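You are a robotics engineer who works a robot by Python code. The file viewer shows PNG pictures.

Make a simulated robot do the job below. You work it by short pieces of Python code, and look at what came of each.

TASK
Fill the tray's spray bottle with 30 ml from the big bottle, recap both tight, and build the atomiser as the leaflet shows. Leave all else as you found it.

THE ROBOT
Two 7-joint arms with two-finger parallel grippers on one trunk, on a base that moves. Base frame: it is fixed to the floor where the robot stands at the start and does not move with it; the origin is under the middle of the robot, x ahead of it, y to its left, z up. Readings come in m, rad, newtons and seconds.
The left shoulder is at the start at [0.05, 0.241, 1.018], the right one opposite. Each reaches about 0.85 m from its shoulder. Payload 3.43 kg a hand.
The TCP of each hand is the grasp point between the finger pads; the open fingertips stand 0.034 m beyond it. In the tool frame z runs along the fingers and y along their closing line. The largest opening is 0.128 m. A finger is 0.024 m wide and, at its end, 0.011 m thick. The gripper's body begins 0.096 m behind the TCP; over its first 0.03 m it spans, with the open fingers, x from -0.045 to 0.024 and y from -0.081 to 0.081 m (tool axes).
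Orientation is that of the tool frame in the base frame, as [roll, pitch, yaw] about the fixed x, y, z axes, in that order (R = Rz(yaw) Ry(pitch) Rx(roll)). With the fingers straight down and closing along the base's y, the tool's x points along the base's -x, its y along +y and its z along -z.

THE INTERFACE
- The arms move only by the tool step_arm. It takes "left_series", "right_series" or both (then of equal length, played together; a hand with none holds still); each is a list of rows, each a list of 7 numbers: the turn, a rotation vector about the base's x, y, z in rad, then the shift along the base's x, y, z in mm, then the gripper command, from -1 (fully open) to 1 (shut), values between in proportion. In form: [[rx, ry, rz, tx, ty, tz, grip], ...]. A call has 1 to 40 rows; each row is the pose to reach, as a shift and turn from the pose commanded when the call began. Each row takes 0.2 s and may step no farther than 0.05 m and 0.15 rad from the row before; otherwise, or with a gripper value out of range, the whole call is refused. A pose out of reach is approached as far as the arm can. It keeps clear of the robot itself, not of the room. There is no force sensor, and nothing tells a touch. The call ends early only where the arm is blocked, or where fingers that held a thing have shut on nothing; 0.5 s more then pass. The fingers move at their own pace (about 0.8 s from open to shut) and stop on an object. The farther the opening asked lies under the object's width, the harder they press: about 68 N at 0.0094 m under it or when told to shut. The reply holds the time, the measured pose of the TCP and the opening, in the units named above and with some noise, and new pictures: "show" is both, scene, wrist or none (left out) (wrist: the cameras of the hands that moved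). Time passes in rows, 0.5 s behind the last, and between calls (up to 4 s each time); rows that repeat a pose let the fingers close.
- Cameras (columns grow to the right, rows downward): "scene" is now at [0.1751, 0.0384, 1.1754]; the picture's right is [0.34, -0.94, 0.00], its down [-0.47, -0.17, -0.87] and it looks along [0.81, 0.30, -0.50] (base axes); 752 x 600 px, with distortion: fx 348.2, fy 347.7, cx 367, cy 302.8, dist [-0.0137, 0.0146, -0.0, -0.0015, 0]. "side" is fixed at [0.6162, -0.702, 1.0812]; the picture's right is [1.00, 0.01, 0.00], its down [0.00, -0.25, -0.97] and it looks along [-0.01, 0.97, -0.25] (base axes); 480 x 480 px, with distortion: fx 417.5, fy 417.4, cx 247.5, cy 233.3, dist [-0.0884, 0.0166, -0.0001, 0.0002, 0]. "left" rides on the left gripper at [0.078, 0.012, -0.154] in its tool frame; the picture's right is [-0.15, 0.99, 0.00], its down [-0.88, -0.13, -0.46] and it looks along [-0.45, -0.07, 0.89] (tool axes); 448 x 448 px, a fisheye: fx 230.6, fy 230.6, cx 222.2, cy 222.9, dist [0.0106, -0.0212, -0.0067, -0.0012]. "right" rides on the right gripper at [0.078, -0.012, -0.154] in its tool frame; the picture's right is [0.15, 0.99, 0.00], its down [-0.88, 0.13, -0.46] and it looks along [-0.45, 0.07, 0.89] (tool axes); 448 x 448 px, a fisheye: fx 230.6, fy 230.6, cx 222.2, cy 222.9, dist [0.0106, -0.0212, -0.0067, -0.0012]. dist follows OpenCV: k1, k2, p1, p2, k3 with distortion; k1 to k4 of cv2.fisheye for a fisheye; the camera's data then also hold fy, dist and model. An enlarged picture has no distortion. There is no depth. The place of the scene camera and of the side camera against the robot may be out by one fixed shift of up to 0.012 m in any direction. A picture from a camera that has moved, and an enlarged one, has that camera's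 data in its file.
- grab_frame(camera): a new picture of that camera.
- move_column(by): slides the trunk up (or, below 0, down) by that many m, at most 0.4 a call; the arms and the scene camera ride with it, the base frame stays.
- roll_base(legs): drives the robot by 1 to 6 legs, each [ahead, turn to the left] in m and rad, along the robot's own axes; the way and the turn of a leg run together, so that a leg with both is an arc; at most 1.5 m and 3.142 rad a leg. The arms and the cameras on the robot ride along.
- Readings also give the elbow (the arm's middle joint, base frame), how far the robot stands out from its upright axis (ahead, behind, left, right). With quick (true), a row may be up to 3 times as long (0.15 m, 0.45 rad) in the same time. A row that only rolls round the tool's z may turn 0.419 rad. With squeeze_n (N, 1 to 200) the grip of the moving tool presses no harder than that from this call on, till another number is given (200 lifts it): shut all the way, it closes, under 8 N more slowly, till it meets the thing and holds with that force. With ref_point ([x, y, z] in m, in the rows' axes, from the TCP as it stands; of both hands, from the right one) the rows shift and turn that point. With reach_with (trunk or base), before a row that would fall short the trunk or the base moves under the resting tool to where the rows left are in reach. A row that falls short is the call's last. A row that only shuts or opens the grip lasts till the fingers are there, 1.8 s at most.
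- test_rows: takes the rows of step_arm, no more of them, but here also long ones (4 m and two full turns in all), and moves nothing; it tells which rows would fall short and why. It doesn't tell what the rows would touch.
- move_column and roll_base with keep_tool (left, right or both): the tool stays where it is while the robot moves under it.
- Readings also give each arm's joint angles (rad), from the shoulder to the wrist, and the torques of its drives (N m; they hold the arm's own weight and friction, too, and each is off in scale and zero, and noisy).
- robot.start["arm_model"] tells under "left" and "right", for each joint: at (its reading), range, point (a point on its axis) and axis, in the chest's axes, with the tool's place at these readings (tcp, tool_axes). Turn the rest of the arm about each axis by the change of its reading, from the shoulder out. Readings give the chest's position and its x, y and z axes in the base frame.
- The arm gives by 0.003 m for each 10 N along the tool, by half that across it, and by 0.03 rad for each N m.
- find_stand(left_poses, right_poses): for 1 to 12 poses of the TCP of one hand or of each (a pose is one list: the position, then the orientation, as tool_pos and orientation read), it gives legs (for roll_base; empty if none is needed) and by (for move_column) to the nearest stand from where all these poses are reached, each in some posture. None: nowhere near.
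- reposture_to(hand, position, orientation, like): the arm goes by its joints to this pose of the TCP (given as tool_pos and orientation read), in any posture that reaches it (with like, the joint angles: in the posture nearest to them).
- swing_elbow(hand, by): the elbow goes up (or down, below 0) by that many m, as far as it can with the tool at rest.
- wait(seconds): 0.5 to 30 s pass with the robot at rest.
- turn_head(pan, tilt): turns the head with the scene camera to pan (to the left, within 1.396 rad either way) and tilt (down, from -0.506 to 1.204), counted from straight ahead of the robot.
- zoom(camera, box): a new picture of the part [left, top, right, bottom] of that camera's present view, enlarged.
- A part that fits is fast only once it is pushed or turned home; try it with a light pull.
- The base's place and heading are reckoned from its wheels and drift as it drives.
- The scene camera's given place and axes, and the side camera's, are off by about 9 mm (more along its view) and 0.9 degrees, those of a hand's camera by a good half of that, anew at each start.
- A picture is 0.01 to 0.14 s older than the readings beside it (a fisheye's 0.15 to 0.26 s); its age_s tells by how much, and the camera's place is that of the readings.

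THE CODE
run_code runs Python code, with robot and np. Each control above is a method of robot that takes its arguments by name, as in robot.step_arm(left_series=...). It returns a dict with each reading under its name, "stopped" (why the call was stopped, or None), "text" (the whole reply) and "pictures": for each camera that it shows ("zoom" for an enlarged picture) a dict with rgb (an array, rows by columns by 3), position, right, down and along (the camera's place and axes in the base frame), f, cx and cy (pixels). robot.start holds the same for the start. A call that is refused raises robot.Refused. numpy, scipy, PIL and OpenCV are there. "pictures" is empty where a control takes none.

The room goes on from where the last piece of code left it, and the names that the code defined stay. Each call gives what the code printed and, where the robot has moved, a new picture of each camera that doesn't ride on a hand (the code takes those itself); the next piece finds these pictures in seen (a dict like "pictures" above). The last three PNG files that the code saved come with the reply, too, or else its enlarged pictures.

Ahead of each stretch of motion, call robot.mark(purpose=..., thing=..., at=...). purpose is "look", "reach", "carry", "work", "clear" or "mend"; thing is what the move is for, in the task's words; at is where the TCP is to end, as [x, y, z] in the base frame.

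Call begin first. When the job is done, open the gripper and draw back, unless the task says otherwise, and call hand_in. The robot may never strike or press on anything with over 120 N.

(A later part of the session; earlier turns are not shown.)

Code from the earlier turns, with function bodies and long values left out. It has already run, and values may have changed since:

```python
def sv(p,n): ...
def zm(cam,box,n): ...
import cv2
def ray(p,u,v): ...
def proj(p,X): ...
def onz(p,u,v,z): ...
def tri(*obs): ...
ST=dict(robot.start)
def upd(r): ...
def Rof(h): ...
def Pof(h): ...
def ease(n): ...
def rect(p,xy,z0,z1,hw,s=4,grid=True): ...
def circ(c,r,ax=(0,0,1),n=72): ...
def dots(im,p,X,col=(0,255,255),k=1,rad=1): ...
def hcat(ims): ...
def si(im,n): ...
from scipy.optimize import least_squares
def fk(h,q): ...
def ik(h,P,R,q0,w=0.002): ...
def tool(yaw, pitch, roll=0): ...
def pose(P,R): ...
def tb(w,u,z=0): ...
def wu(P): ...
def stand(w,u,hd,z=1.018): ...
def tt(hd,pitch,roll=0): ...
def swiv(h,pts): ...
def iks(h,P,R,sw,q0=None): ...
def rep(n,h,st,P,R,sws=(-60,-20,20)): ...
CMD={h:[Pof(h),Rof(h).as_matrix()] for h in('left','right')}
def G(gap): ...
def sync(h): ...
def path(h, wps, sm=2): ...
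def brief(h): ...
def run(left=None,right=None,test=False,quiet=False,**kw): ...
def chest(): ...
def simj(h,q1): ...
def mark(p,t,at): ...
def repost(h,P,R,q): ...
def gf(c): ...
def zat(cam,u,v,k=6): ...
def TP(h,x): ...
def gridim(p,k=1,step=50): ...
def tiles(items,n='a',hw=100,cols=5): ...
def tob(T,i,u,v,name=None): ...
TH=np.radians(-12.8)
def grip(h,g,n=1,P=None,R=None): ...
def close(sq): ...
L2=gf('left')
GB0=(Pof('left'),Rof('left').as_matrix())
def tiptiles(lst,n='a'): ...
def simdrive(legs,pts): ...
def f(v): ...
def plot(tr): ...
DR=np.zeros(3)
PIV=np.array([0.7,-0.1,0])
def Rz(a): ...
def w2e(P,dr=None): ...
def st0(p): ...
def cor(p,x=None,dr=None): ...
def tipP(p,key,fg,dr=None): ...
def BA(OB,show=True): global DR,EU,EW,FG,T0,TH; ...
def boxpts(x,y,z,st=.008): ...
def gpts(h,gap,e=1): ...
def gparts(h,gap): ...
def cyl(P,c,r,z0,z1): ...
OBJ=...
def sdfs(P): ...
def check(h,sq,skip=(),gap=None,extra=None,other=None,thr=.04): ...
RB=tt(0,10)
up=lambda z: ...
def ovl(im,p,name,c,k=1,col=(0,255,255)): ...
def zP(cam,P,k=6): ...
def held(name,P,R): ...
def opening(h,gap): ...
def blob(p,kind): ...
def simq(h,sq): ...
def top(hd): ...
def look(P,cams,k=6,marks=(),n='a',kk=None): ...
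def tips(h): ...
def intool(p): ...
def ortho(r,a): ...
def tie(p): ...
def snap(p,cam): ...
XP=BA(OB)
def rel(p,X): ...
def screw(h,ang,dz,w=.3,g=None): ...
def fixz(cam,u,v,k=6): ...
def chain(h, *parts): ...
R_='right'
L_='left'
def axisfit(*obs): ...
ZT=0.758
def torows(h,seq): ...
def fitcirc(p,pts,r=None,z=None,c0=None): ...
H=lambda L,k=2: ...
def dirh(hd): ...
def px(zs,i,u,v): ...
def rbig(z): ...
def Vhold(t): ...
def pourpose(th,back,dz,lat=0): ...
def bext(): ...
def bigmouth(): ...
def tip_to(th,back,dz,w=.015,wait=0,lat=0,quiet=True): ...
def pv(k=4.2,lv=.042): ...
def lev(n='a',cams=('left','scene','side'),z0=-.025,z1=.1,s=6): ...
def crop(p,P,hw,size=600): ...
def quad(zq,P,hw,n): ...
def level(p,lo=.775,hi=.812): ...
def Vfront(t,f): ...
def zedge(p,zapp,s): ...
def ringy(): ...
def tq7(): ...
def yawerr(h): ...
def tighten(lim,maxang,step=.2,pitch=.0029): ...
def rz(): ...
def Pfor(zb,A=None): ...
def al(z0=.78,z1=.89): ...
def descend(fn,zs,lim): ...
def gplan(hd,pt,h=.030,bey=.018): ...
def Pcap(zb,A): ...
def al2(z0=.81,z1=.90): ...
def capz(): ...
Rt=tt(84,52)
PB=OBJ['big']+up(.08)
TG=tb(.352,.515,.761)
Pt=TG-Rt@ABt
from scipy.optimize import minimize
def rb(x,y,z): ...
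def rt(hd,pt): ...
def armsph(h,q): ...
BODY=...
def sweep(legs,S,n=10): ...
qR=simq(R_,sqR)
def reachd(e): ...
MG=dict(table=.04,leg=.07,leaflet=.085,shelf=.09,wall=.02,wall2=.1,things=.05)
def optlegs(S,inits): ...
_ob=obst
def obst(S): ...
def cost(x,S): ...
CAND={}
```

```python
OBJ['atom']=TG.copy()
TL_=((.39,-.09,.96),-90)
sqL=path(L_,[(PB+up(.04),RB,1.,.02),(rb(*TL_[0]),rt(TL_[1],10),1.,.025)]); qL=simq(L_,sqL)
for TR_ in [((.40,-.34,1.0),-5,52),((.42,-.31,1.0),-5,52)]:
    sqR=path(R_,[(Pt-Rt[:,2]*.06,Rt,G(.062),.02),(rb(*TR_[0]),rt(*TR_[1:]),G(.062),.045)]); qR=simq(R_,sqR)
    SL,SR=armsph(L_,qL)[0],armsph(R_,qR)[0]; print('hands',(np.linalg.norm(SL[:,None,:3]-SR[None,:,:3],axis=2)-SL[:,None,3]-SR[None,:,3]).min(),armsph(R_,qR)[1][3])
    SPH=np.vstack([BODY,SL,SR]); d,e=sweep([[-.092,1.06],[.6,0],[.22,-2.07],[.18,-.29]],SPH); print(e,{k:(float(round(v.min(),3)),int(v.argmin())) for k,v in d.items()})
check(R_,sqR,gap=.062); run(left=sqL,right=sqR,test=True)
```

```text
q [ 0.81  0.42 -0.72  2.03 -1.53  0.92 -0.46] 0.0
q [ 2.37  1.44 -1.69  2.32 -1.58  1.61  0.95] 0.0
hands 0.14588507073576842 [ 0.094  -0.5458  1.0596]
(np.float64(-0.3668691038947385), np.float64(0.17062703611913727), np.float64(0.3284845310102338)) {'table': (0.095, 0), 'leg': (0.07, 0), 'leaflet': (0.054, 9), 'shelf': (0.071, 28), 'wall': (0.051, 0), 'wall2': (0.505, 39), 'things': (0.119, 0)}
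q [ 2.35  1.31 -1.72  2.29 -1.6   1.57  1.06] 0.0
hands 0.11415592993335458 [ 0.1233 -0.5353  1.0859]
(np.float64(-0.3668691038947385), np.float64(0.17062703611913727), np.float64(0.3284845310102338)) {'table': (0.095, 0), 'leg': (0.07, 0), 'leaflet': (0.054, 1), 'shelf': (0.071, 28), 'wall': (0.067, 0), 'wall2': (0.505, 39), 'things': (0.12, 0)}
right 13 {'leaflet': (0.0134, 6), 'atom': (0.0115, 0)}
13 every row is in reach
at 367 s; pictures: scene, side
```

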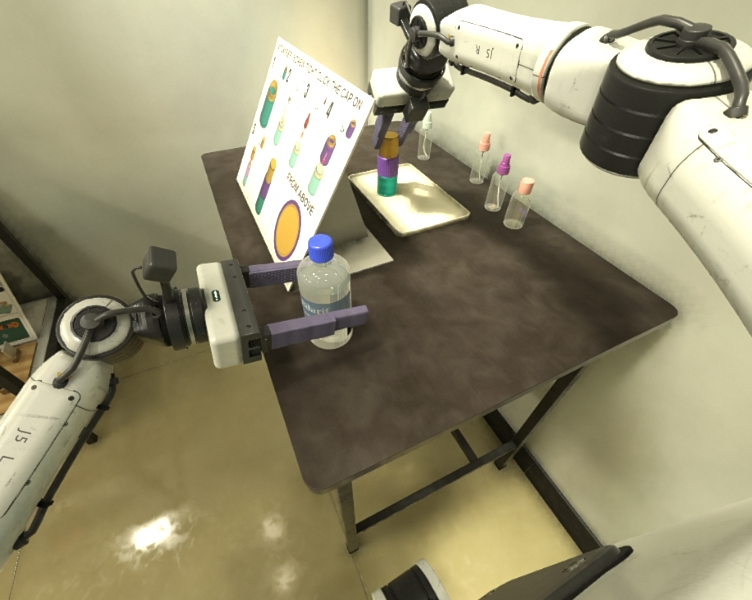

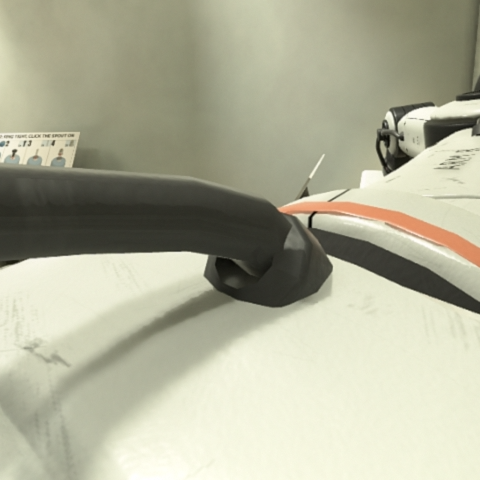

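```python
TR_=((.39,-.31,1.03),-5,55)
Pr=Pt+up(.001)
mark('clear','atomiser',rb(*TR_[0]))
r=run(right=[(Pr,Rt,1.),(Pr,Rt,G(.066))],left=[(PB,RB,1.)]*2,squeeze_n=30,quiet=True); print(ST['left_finger_gap'],ST['right_finger_gap'])
sqR=path(R_,[(Pr-Rt[:,2]*.06,Rt,G(.066),.02),(tb(.375,.28,1.01),Rt,G(.066),.045),(rb(*TR_[0]),rt(*TR_[1:]),G(.066),.045)])
sqL=path(L_,[(PB+up(.04),RB,1.,.012),(rb(*TL_[0]),rt(TL_[1],10),1.,.016)])
check(R_,sqR,gap=.066,other=sqL); Xbig=held('big',PB,RB); check(L_,sqL,gap=.064,extra=Xbig,skip=('big',),other=sqR)
if .058<ST['left_finger_gap']<.066 and ST['right_finger_gap']>.058:
    mark('carry','big bottle',rb(*TL_[0]))
    r=run(left=sqL,right=sqR); OBJ.pop('big')
    SL,SR=armsph(L_,ST['left_joint angles'])[0],armsph(R_,ST['right_joint angles'])[0]
    SPH=np.vstack([BODY,SL,SR]); d,e=sweep([[-.092,1.06],[.6,0],[.22,-2.07],[.18,-.29]],SPH); print(e,{k:(float(round(v.min(),3)),int(v.argmin())) for k,v in d.items()},ST['stands out'])
p=zP('scene',TG+up(.05),6); si(hcat([rect(cor(p),TG,.745,.90,.04,4),gf('left')['rgb'],gf('right')['rgb']]),'a')
```

```text
0.0764 0.0661
right 14 {'leaflet': (0.0336, 0), 'atom': (0.0135, 0)}
left 14 {'table': (0.0029, 0)}
at 369 s; pictures: scene, side, a.png
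```

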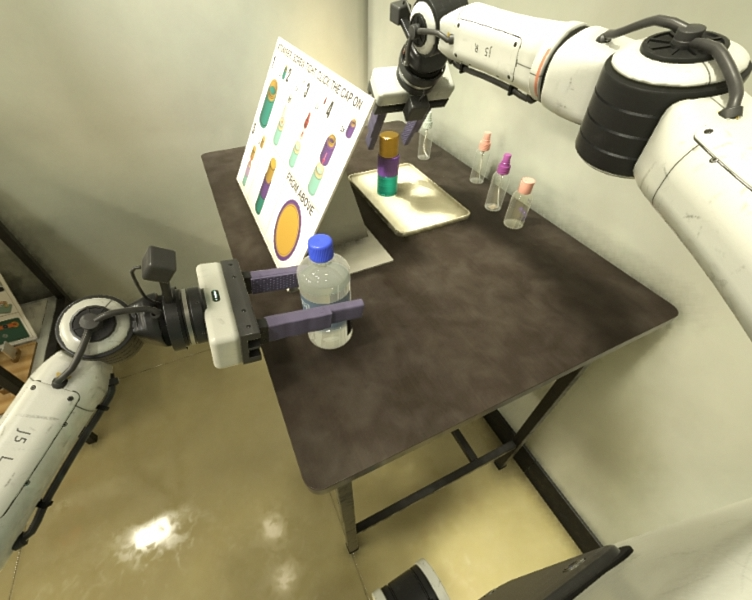

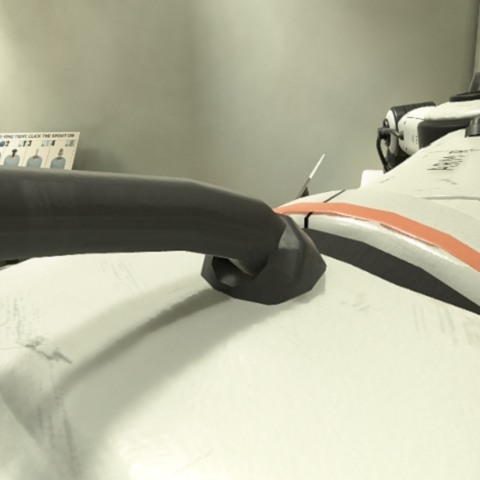

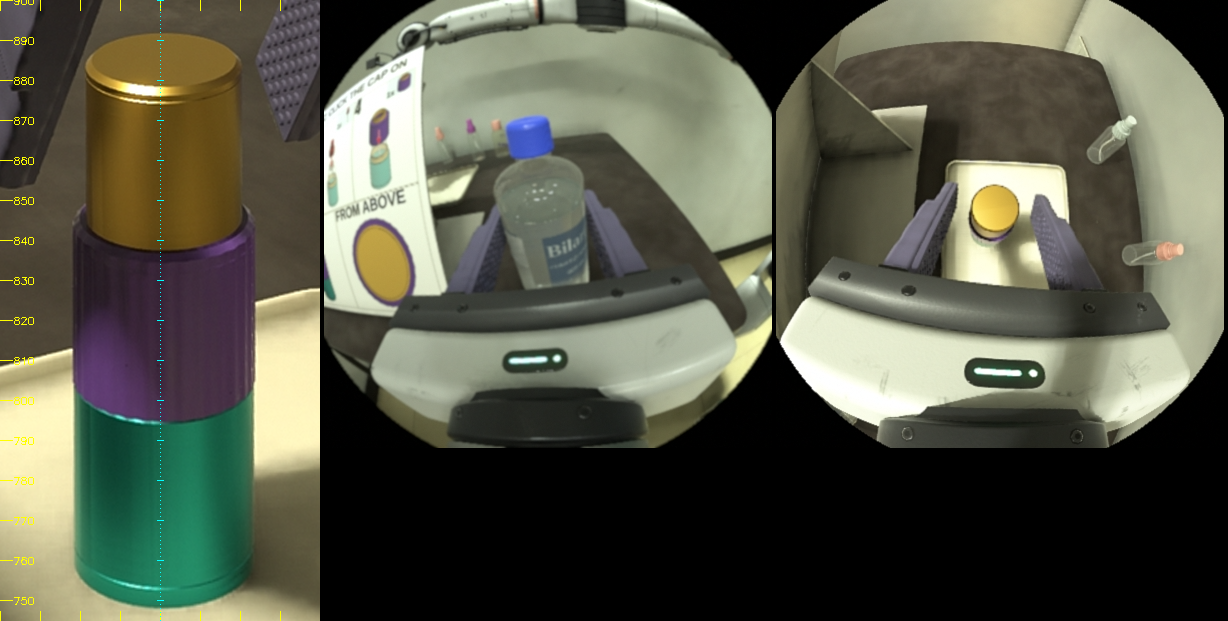

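```python
r=robot.grab_frame(camera='left'); print(r['text'][:900]); print(ST['left_finger_gap'])
zs=look(PB,['left','scene'],3)
```

```text
taken
0.0764
at 369 s; pictures: a.png
```

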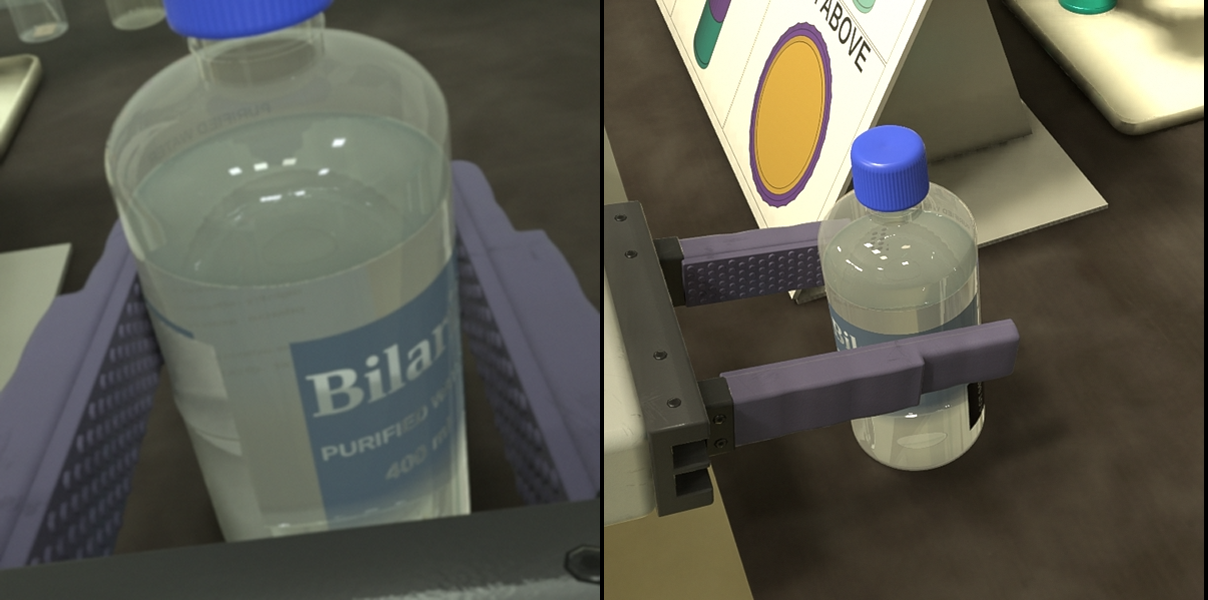

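```python
mark('clear','atomiser',rb(*TR_[0]))
r=run(right=sqR); print('left gap',ST['left_finger_gap'])
if .058<ST['left_finger_gap']<.066:
    mark('carry','big bottle',rb(*TL_[0]))
    sqL=path(L_,[(PB+up(.04),RB,1.,.018),(rb(*TL_[0]),rt(TL_[1],10),1.,.025)])
    r=run(left=sqL); OBJ.pop('big')
    SL,SR=armsph(L_,ST['left_joint angles'])[0],armsph(R_,ST['right_joint angles'])[0]
    SPH=np.vstack([BODY,SL,SR]); d,e=sweep([[-.092,1.06],[.6,0],[.22,-2.07],[.18,-.29]],SPH); print(e,{k:(float(round(v.min(),3)),int(v.argmin())) for k,v in d.items()},ST['stands out'])
si(hcat([gf('left')['rgb'],gf('right')['rgb']]),'a')
```

```text
right P [ 0.6862 -0.3843  1.0301] wu [0.2693 0.1223] err mm [ 2.5 -2.2  0.1] rot err [ 0.001 -0.008 -0.002] gap 0.0661
   q [2.501, 1.299, -1.724, 2.269, -1.442, 1.681, 1.038] tq [7.26, -8.26, 3.69, -2.79, -0.51, -0.61, 0.01] elbow [ 0.508 -0.137] 1.0973 chest z 1.0167 t 372.1
left gap 0.0631
left P [ 0.4656 -0.3517  0.9597] wu [0.0465 0.111 ] err mm [-0.3 -0.3 -0.3] rot err [-0.001 -0.005 -0.003] gap 0.0631
   q [0.792, 0.408, -0.705, 2.028, -1.539, 0.935, -0.463] tq [11.57, -1.28, 6.5, 3.21, 0.73, -1.68, 0.0] elbow [-0.388 -0.043] 0.8224 chest z 1.0165 t 374.6
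(np.float64(-0.3668691038947385), np.float64(0.17062703611913727), np.float64(0.3284845310102338)) {'table': (0.095, 0), 'leg': (0.07, 0), 'leaflet': (0.08, 39), 'shelf': (0.076, 28), 'wall': (0.066, 0), 'wall2': (0.51, 39), 'things': (0.157, 0)} [0.456, 0.28, 0.421, 0.597]
at 375 s; pictures: scene, side, a.png
```

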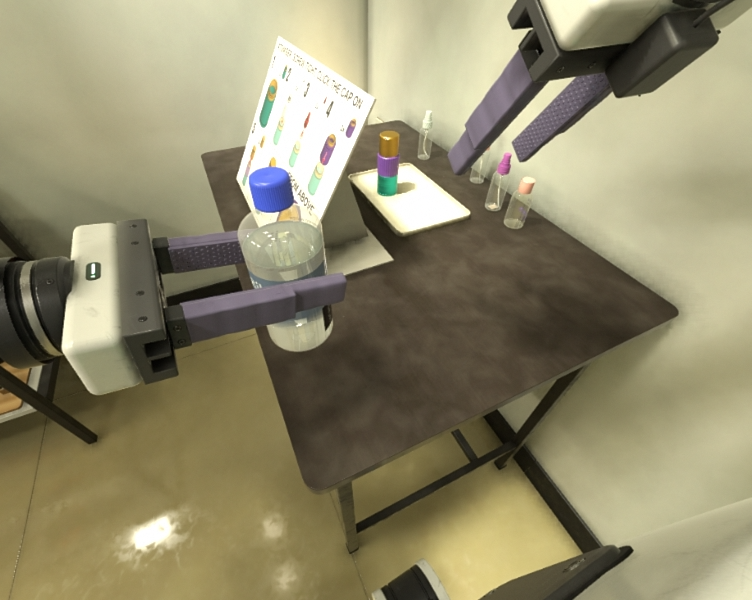

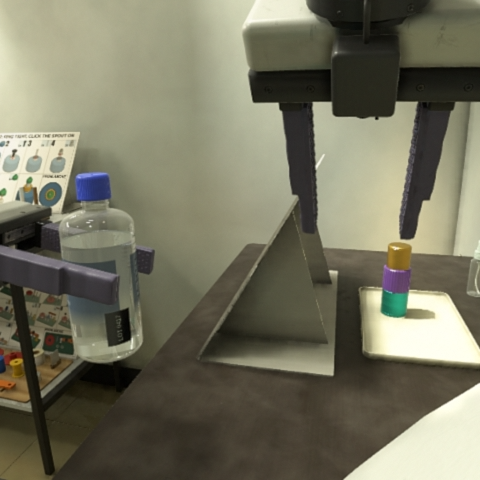

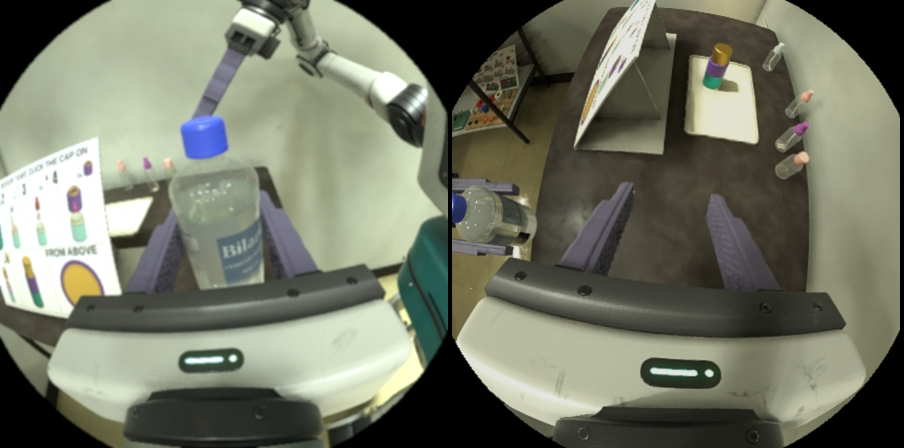

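```python
PT=w2e(GB0[0])
mark('carry','big bottle',PT)
r=upd(robot.roll_base(legs=[[-.092,1.06]])); print(r['stopped'],ST['robot x, y, heading'],wu(ST['robot x, y, heading'][:2]),np.degrees(ST['robot x, y, heading'][2]-TH),ST['time'])
sync(L_);sync(R_)
pr=gf('right'); im=cv2.resize(pr['rgb'],None,fx=2,fy=2,interpolation=cv2.INTER_CUBIC)
dots(im,cor(pr),np.array([tb(-.55,0,0)+dirh(a)*.6 for a in range(0,360,5)]),(0,255,255),2,2); dots(im,cor(pr),np.array([tb(-.617,.672,0),tb(0,0,ZT),XP['BR'],XP['TR']]),(255,0,0),2,3); si(im,'a')
```

```text
None [0.3551, -0.8116, 2.494] [ 0.0284 -0.3616] 154.21070425163416 378.0
at 378 s; pictures: scene, side, a.png
```

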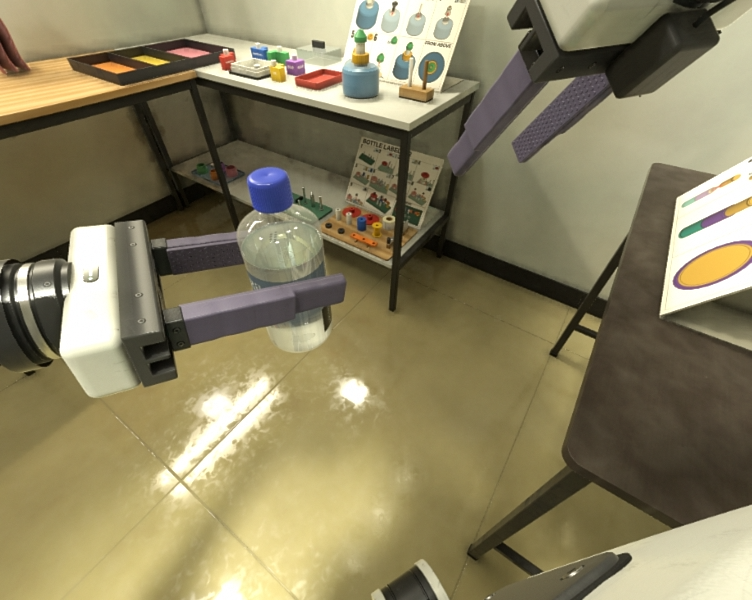

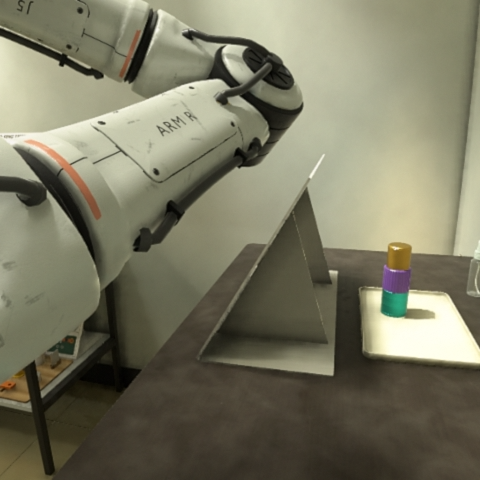

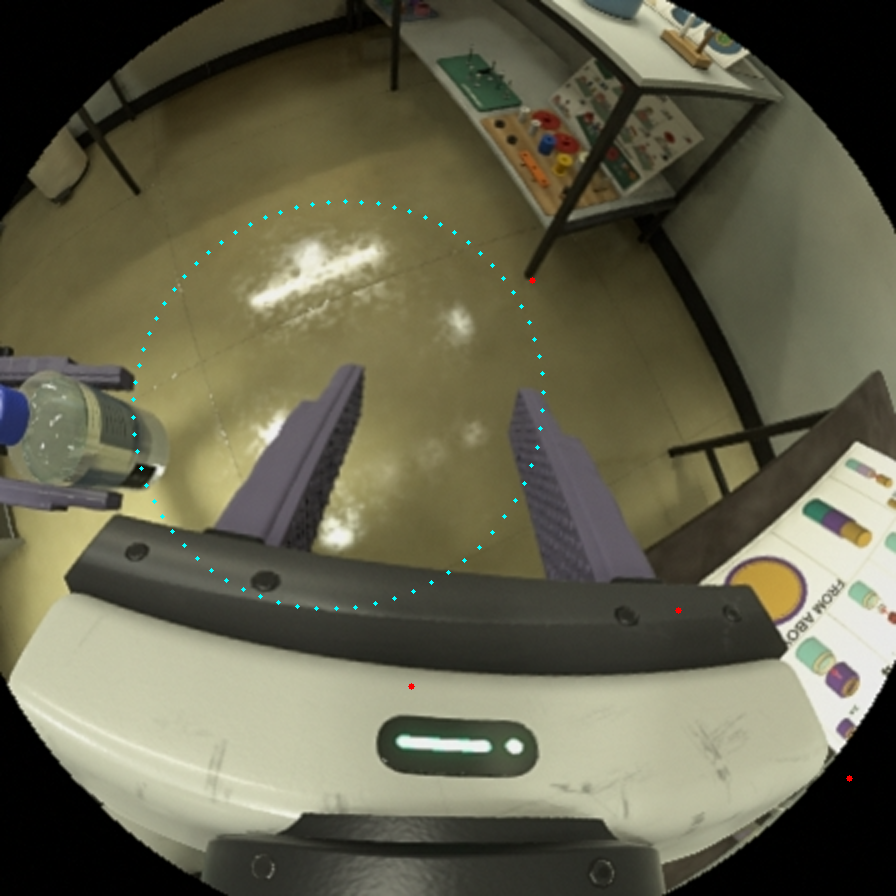

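```python
ps=gf('scene')
X=tri((cor(ps),410,125),(cor(pr),319.5,40.5)); print(X)
X=X[0] if isinstance(X,tuple) else X; print(wu(X))
print('leg',wu(onz(cor(ps),393,310,0)),'BR',wu(onz(cor(ps),661,316,.7626)),wu(XP['BR']),'BL',wu(onz(cor(ps),677,198,.7635)),wu(XP['BL']),'tableleg',wu(onz(cor(ps),473,556,0)))
```

```text
(array([-0.0648,  0.2768,  0.8043]), [0.0006217005382546507, 0.0006217005382547333])
[-0.5969  0.6232]
leg [-0.6256  0.6652] BR [0.0581 0.2899] [0.0638 0.2904] BL [0.0426 0.7087] [0.056  0.7088] tableleg [0.0504 0.0412]
at 378 s; pictures: none, as the robot has not moved
```

```python
def obst(S):
    d=_ob(S); W,U,Z,r=S.T; A=np.stack([W+.595,.62-U]); d['shelf']=np.linalg.norm(np.maximum(A,0),axis=0)+np.minimum(A.max(0),0)-r; return d
ox,oy,oth=ST['robot x, y, heading']
MG.update(shelf=.075,leg=.07)
LG=optlegs(SPH,[[[.6,0],[.22,-2.07],[.18,-.29]],[[.65,.05],[.15,-2.2],[.24,-.2]]])
```

```text
2.012 [[0.665, 0.038], [0.166, -2.2], [0.251, -0.176]] [-0.357  0.158] 20 0.583 {'table': (0.107, 28), 'leg': (0.089, 2), 'leaflet': (0.075, 29), 'shelf': (0.069, 18)}
   1.992 [[0.668, -0.0], [0.148, -2.15], [0.253, -0.186]] [-0.351  0.16 ] 20 0.579 {'table': (0.107, 28), 'leg': (0.087, 2), 'leaflet': (0.07, 29), 'shelf': (0.069, 18)}
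at 378 s; pictures: none, as the robot has not moved
```

```python
r=upd(robot.roll_base(legs=[[.668,0.01],[.145,-2.16]])); print(r['stopped'],ST['robot x, y, heading'],wu(ST['robot x, y, heading'][:2]),np.degrees(ST['robot x, y, heading'][2]-TH),ST['time'],ST['left_finger_gap'])
sync(L_);sync(R_)
LM=np.array([XP[k] for k in('TL','TR','BL','BR')]+[TG+up(.121),tb(-.617,.672,0)])
ims=[]
for c in('left','right'):
    p=gf(c); im=cv2.resize(p['rgb'],None,fx=1.8,fy=1.8,interpolation=cv2.INTER_CUBIC); dots(im,cor(p),LM,(255,0,0),1.8,3); ims.append(im)
si(hcat(ims),'a')
```

```text
None [-0.1703, -0.2896, 0.37] [-0.5892  0.0471] 32.51446856584728 386.9 0.0631
at 387 s; pictures: scene, side, a.png
```

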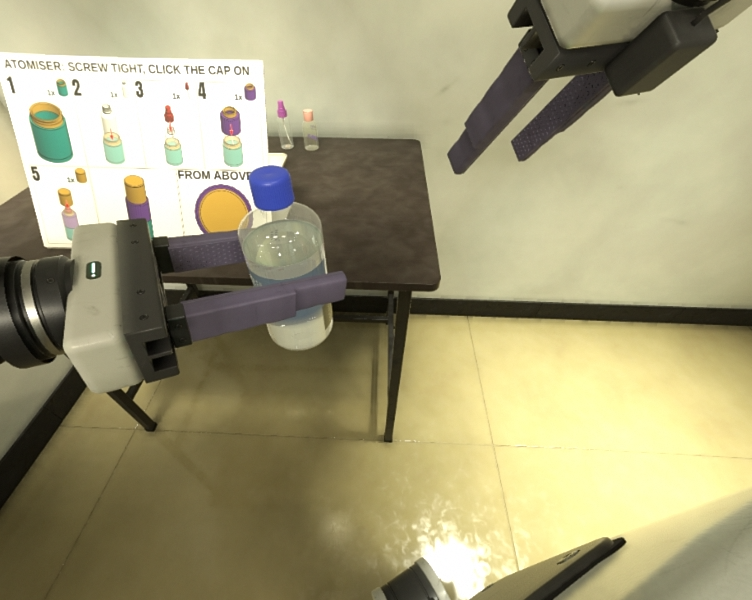

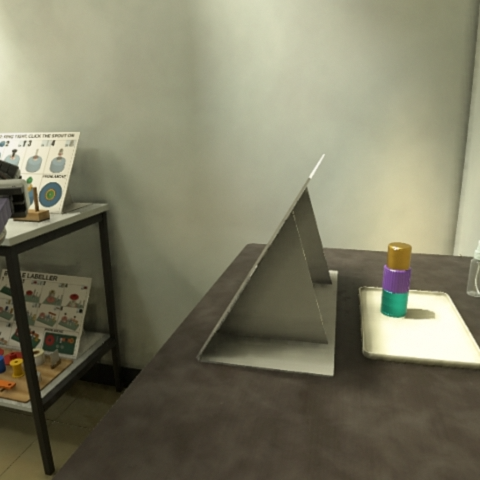

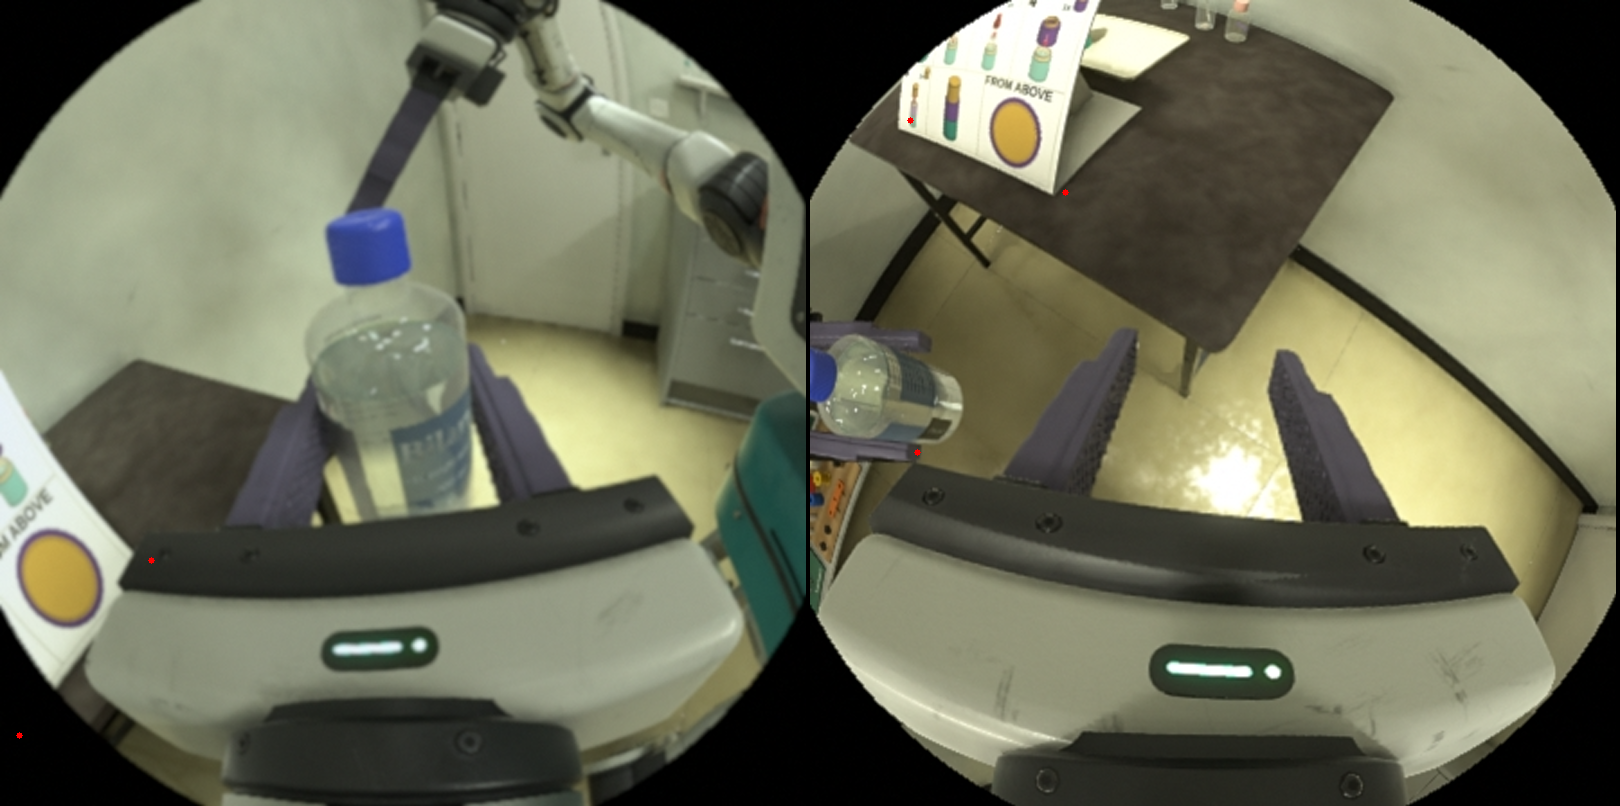

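```python
ps=gf('scene'); pr=gf('right')
obs=[(ps,'TR',263,60),(ps,'BL',44,247),(pr,'BL',88.5/1.8-.5,128.5/1.8-.5),(pr,'BR',245.5/1.8-.5,193.5/1.8-.5)]
def regi(obs,x0=(0,0,0)):
    s=least_squares(lambda d:np.concatenate([(proj(cor(p),w2e(XP[k],d))[0]-[u,v])*300/p['f'] for p,k,u,v in obs]),x0); print('drift',s.x,'res',s.fun.round(1)); return s.x
D2=regi(obs)
def f2e(P,d): return Rz(-d[2])@(np.array(P)-PIV-[d[0],d[1],0])+PIV
o=ST['robot x, y, heading']; E=f2e([o[0],o[1],0],D2); ox,oy,oth=E[0],E[1],o[2]-D2[2]; print(wu(E),np.degrees(oth-TH))
for lg in [[[.25,-.19]],[[.23,-.1]],[[.25,0]],[[.24,-.25]],[[.23,-.15]]]:
    d,e=sweep(lg,SPH); print(lg,np.round(e[:2],3),round(np.degrees(e[2])),round(reachd(e),3),{k:(float(round(v.min(),3)),int(v.argmin())) for k,v in d.items() if v.min()<.13})
```

```text
drift [-0.0097  0.0186  0.0383] res [-0.4 -0.4  0.2 -0.4  0.2  0.6  0.1  0.3]
[-0.5897  0.0619] 30.318535555531106
[[0.25, -0.19]] [-0.363  0.167] 19 0.578 {'table': (0.107, 8), 'leg': (0.123, 9), 'leaflet': (0.077, 9), 'shelf': (0.069, 0)}
[[0.23, -0.1]] [-0.386  0.168] 25 0.608 {'table': (0.107, 9), 'leaflet': (0.08, 9), 'shelf': (0.066, 0)}
[[0.25, 0]] [-0.374  0.188] 30 0.606 {'table': (0.107, 9), 'leaflet': (0.071, 9), 'shelf': (0.063, 0)}
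[[0.24, -0.25]] [-0.37   0.156] 16 0.58 {'table': (0.107, 8), 'leg': (0.129, 9), 'leaflet': (0.076, 9), 'shelf': (0.071, 0)}
[[0.23, -0.15]] [-0.383  0.163] 22 0.601 {'table': (0.107, 9), 'leaflet': (0.086, 9), 'shelf': (0.068, 0)}
at 387 s; pictures: none, as the robot has not moved
```

```python
mark('carry','big bottle',w2e(PT,D2))
r=upd(robot.roll_base(legs=[[.257,-.21]])); print(r['stopped'],ST['robot x, y, heading'],ST['time'],ST['left_finger_gap'])
sync(L_);sync(R_)
ims=[]; pics={}
for c in('scene','right'):
    p=pics[c]=gf(c); k=1.8 if c=='right' else 1.35; im=cv2.resize(p['rgb'],None,fx=k,fy=k,interpolation=cv2.INTER_CUBIC); dots(im,cor(p),np.array([w2e(x,D2) for x in LM[:5]]),(255,0,0),k,2); ims.append(im)
si(hcat(ims),'a')
```

```text
None [0.0728, -0.2293, 0.162] 389.0 0.063
at 389 s; pictures: scene, side, a.png
```

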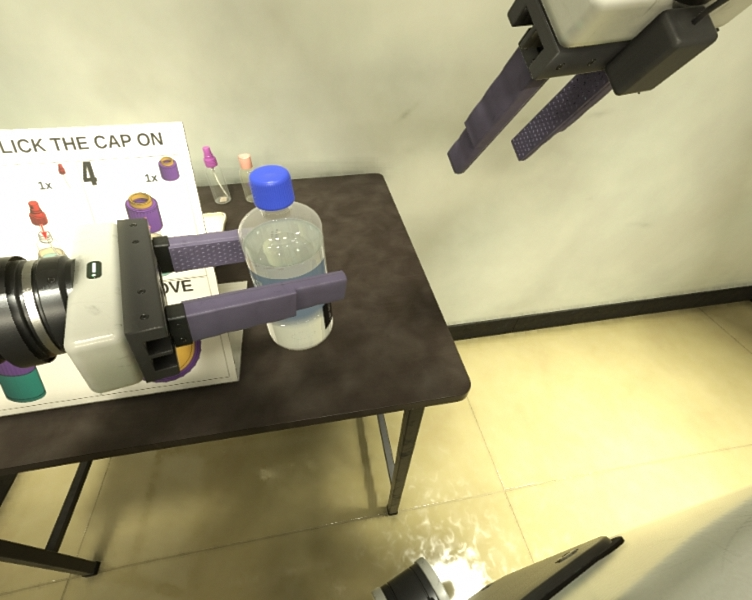

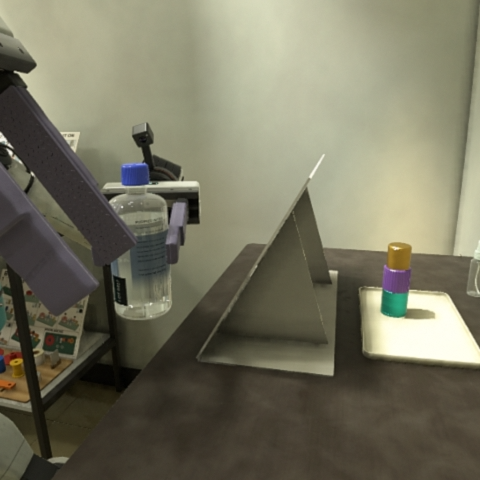

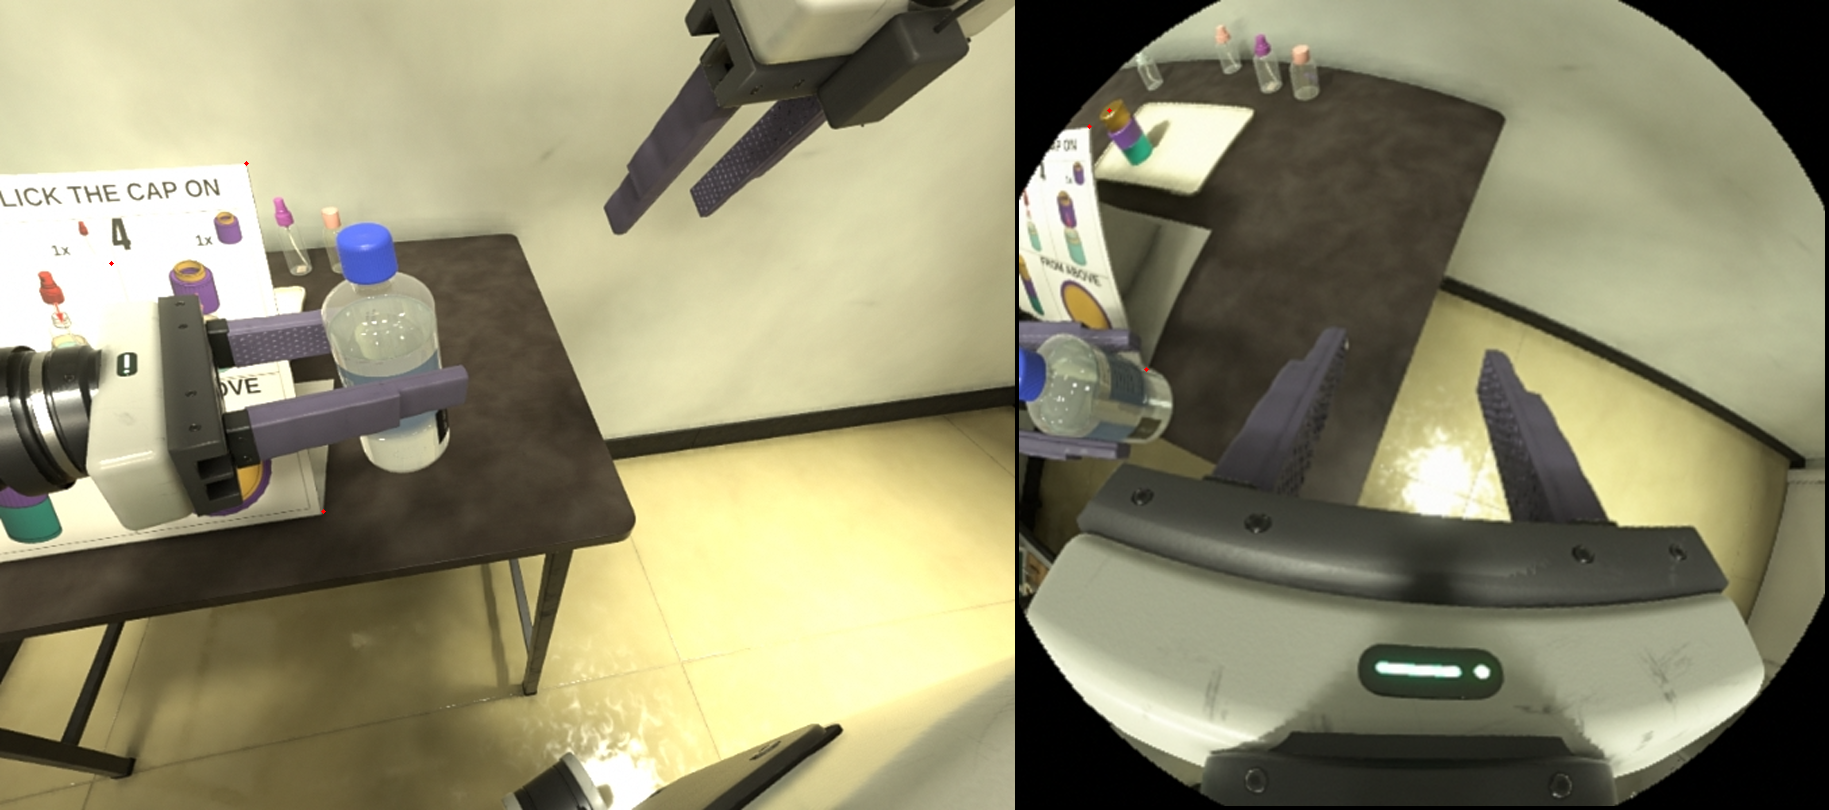

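```python
tF=lambda w,u,z:w2e(tb(w,u,z),D2)
rF=lambda hd,pt=10:Rz(D2[2])@tt(hd,pt)
toE=lambda sq:[(f2e(p,D2),Rz(-D2[2])@R,g) for p,R,g in sq]
print('orig heading',np.degrees(np.arctan2(GB0[1][1,2],GB0[1][0,2])+DR[2]-TH), wu(f2e(CMD[L_][0],D2)))
def armclear(h,sq):
    q=np.array(ST[h+'_joint angles']); c,Rc=chest(); best={}; el=[]
    for i,(p,R,g) in enumerate(sq):
        q,e=ik(h,Rc.T@(p-c),Rc.T@R,q); S,pts=armsph(h,q); S=S[:10]
        Wd=np.array([f2e(c+Rc@(s[:3]-[0,0,1.018]),D2) for s in S]); T=np.c_[[wu(x) for x in Wd],Wd[:,2],S[:,3]]; el.append(T[1,:3].round(2).tolist())
        for k,v in obst(T).items():
            if v.min()<best.get(k,(.15,))[0]: best[k]=(float(round(v.min(),3)),i)
    print(best,'q',q.round(2),e); print(el[::3])
sqL=path(L_,[(tF(.02,.55,.94),rF(-45),1.,.035),(tF(.04,.79,.89),rF(-20),1.,.035),(tF(.14,.793,.862),rF(-15),1.,.025),(tF(.179,.788,.848),rF(-15),1.,.015)],sm=3)
check(L_,toE(sqL),gap=.064,extra=Xbig,thr=.06); armclear(L_,sqL); run(left=sqL+[(tF(.179,.788,.835),rF(-15),1.)],test=True)
```

```text
orig heading -15.547877863774081 [0.0375 0.1967]
left 28 {'leaflet': (0.0227, 16), 'table': (0.01, 27)}
{'table': (0.084, 27), 'leaflet': (0.144, 0), 'shelf': (0.112, 14)} q [ 0.81  0.67 -0.09  0.83 -1.35  1.01 -1.29] 4.715394345635574e-07
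[[-0.22, 0.58, 0.82], [-0.27, 0.62, 0.82], [-0.34, 0.65, 0.83], [-0.39, 0.66, 0.84], [-0.41, 0.66, 0.84], [-0.41, 0.66, 0.84], [-0.39, 0.67, 0.85], [-0.34, 0.66, 0.85], [-0.29, 0.65, 0.86], [-0.27, 0.65, 0.86]]
29 every row is in reach
at 389 s; pictures: scene, side
```

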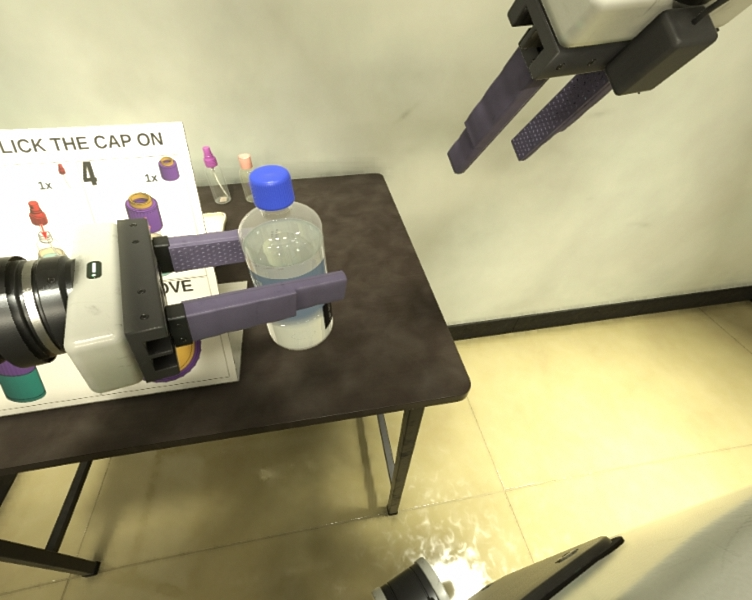

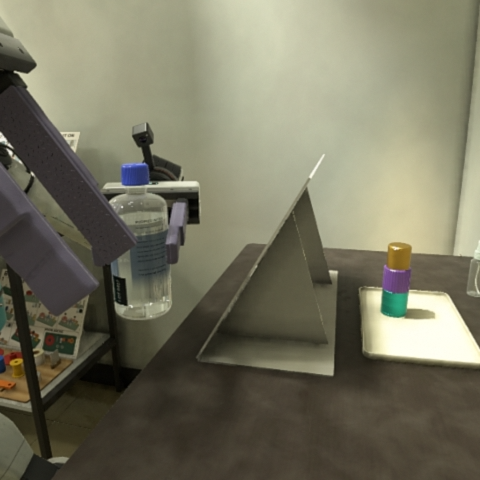

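```python
sqL=path(L_,[(tF(.0,.55,.945),rF(-45),1.,.038),(tF(.015,.805,.905),rF(-20),1.,.038),(tF(.13,.803,.866),rF(-15),1.,.028),(tF(.179,.790,.848),rF(-15),1.,.015)],sm=3)
check(L_,toE(sqL),gap=.064,extra=Xbig,thr=.06); armclear(L_,sqL)
mark('carry','big bottle',tF(.179,.788,.837))
r=run(left=sqL)
pl=gf('left'); im=cv2.resize(pl['rgb'],None,fx=1.8,fy=1.8,interpolation=cv2.INTER_CUBIC); dots(im,cor(pl),np.array([w2e(x,D2) for x in LM[:5]]),(255,0,0),1.8,2)
si(hcat([im,cv2.resize(L2['rgb'],None,fx=1.8,fy=1.8,interpolation=cv2.INTER_CUBIC)]),'a'); print(L2.get('T',{}).get('left'),L2['position'])
```

```text
left 28 {'leaflet': (0.0273, 27), 'table': (0.01, 27)}
{'table': (0.084, 27), 'leaflet': (0.144, 0), 'shelf': (0.099, 13)} q [ 0.82  0.67 -0.07  0.81 -1.37  1.02 -1.29] 2.4832542086375286e-07
[[-0.22, 0.58, 0.82], [-0.28, 0.62, 0.82], [-0.36, 0.65, 0.83], [-0.41, 0.66, 0.84], [-0.43, 0.66, 0.84], [-0.42, 0.67, 0.85], [-0.39, 0.67, 0.86], [-0.33, 0.66, 0.86], [-0.28, 0.65, 0.86], [-0.27, 0.65, 0.86]]
left P [0.7049 0.3099 0.8495] wu [0.1514 0.8067] err mm [0.8 2.4 1.5] rot err [-0.002  0.004  0.003] gap 0.063
   q [0.836, 0.705, -0.176, 0.808, -1.272, 0.984, -1.299] tq [15.4, 7.5, 4.96, 6.33, 1.52, -0.4, 0.06] elbow [-0.292  0.65 ] 0.8722 chest z 1.0185 t 395.5
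(array([0.7612, 0.2725, 0.8367]), array([[ 0.1511, -0.4733,  0.8678],
       [-0.0794, -0.8809, -0.4667],
       [ 0.9853,  0.0017, -0.1707]])) [0.6331 0.3273 0.9397]
at 396 s; pictures: scene, side, a.png
```

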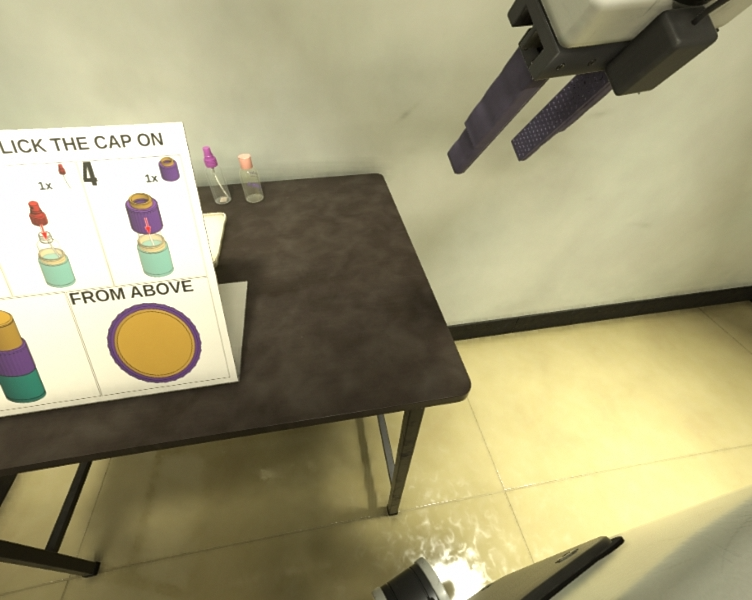

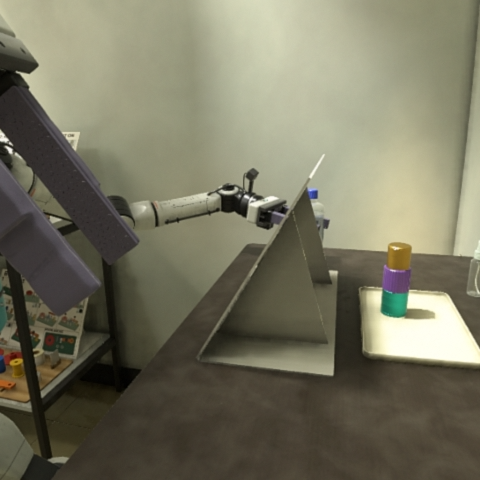

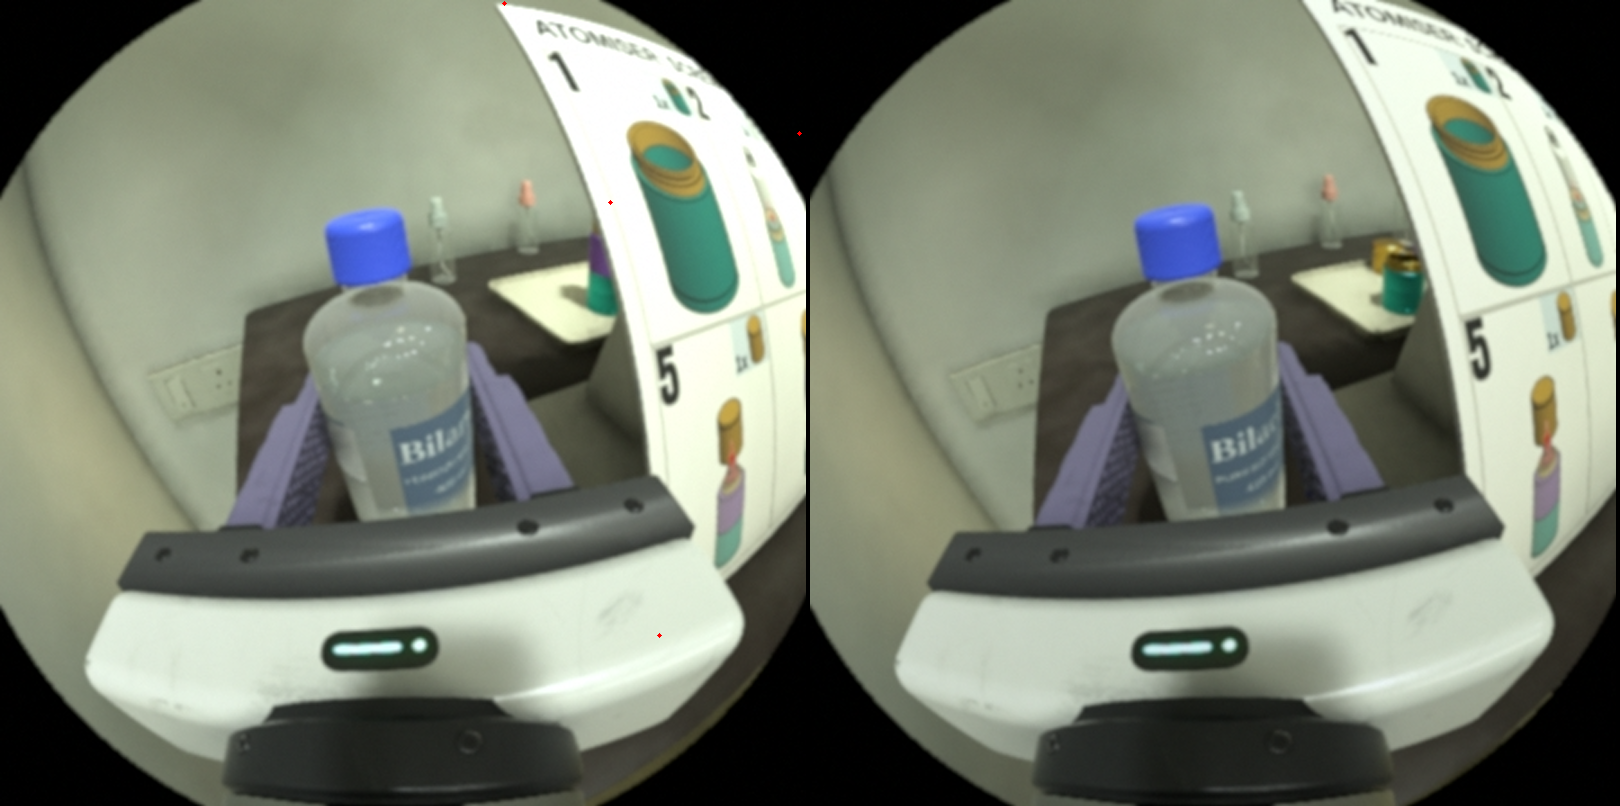

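```python
r=run(left=path(L_,[(tF(.179,.789,.8355),None,1.,.005)]))
```

```text
left P [0.7046 0.3066 0.8381] wu [0.1517 0.8034] err mm [0.7 0.1 2.6] rot err [0.004 0.002 0.   ] gap 0.0633
   q [0.812, 0.696, -0.168, 0.81, -1.262, 0.972, -1.328] tq [12.59, 6.45, 3.55, 5.07, 0.98, 0.04, 0.01] elbow [-0.296  0.648] 0.8662 chest z 1.0186 t 396.9
at 397 s; pictures: scene, side
```

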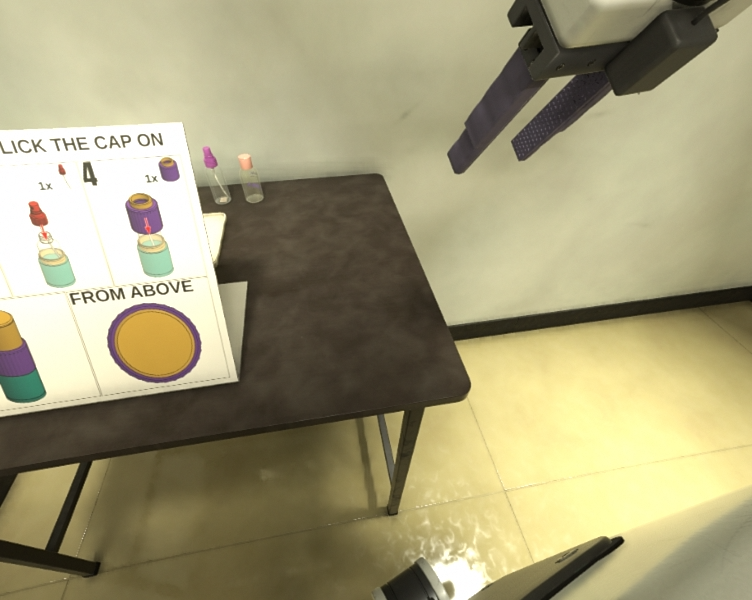

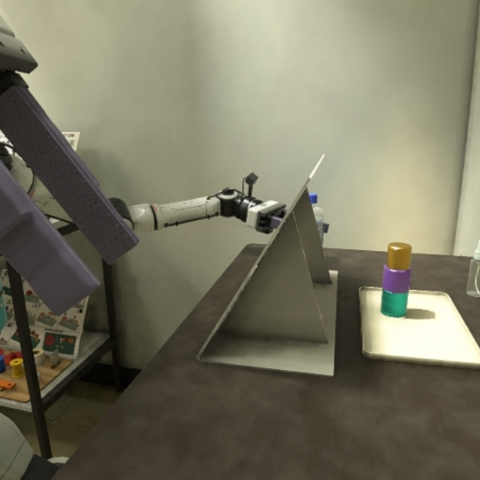

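```python
P0,R0=CMD[L_]; Pe=P0-R0[:,2]*.17+up(.02)
OBJ['big']=tb(.179,.789,.758)
mark('clear','big bottle',Pe)
r=run(left=grip(L_,G(.088)),quiet=True); print(ST['left_finger_gap'])
sqL=path(L_,[(P0-R0[:,2]*.08,R0,G(.088),.022),(Pe,R0,G(.11),.03)])
check(L_,toE(sqL),thr=.06); armclear(L_,sqL)
if ST['left_finger_gap']>.08: r=run(left=sqL)
pl=gf('left'); pr=gf('right')
si(hcat([cv2.resize(x['rgb'],None,fx=1.6,fy=1.6,interpolation=cv2.INTER_CUBIC) for x in(pl,pr)]),'a')
zb_=zP('left',tF(.179,.789,.84),2.6); za_=zP('side',TG+up(.06),5.5); zr_=zP('right',w2e(TG,D2)+up(.06),6)
si(hcat([cv2.resize(x['rgb'],(560,560),interpolation=cv2.INTER_CUBIC) for x in(zb_,za_,zr_)]),'b')
sd=gf('side')['rgb']; s0=robot.start['pictures']['side']['rgb']
si(hcat([cv2.resize(x[130:400,180:480],None,fx=2,fy=2,interpolation=cv2.INTER_CUBIC) for x in(s0,sd,np.clip(np.abs(s0.astype(int)-sd)*3,0,255).astype(np.uint8))]),'c')
```

```text
0.0884
left 9 {'table': (0.0504, 0), 'leaflet': (0.0161, 0), 'big': (0.012, 0)}
{'table': (0.075, 0), 'leaflet': (0.149, 0), 'shelf': (0.114, 8)} q [ 0.28  1.01  0.21  1.2  -1.04  1.09 -1.21] 9.327156845040546e-07
[[-0.28, 0.65, 0.86], [-0.33, 0.67, 0.86], [-0.39, 0.68, 0.86]]
left P [0.5512 0.3745 0.8843] wu [-0.012   0.8399] err mm [ 0.1 -0.4 -0.7] rot err [-0.001 -0.002  0.001] gap 0.1085
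   q [0.295, 1.007, 0.213, 1.192, -1.049, 1.096, -1.208] tq [7.91, 11.94, 5.84, 4.07, 0.99, -0.35, 0.0] elbow [-0.433  0.668] 0.8666 chest z 1.0162 t 400.6
at 401 s; pictures: scene, side, a.png, b.png, c.png
```

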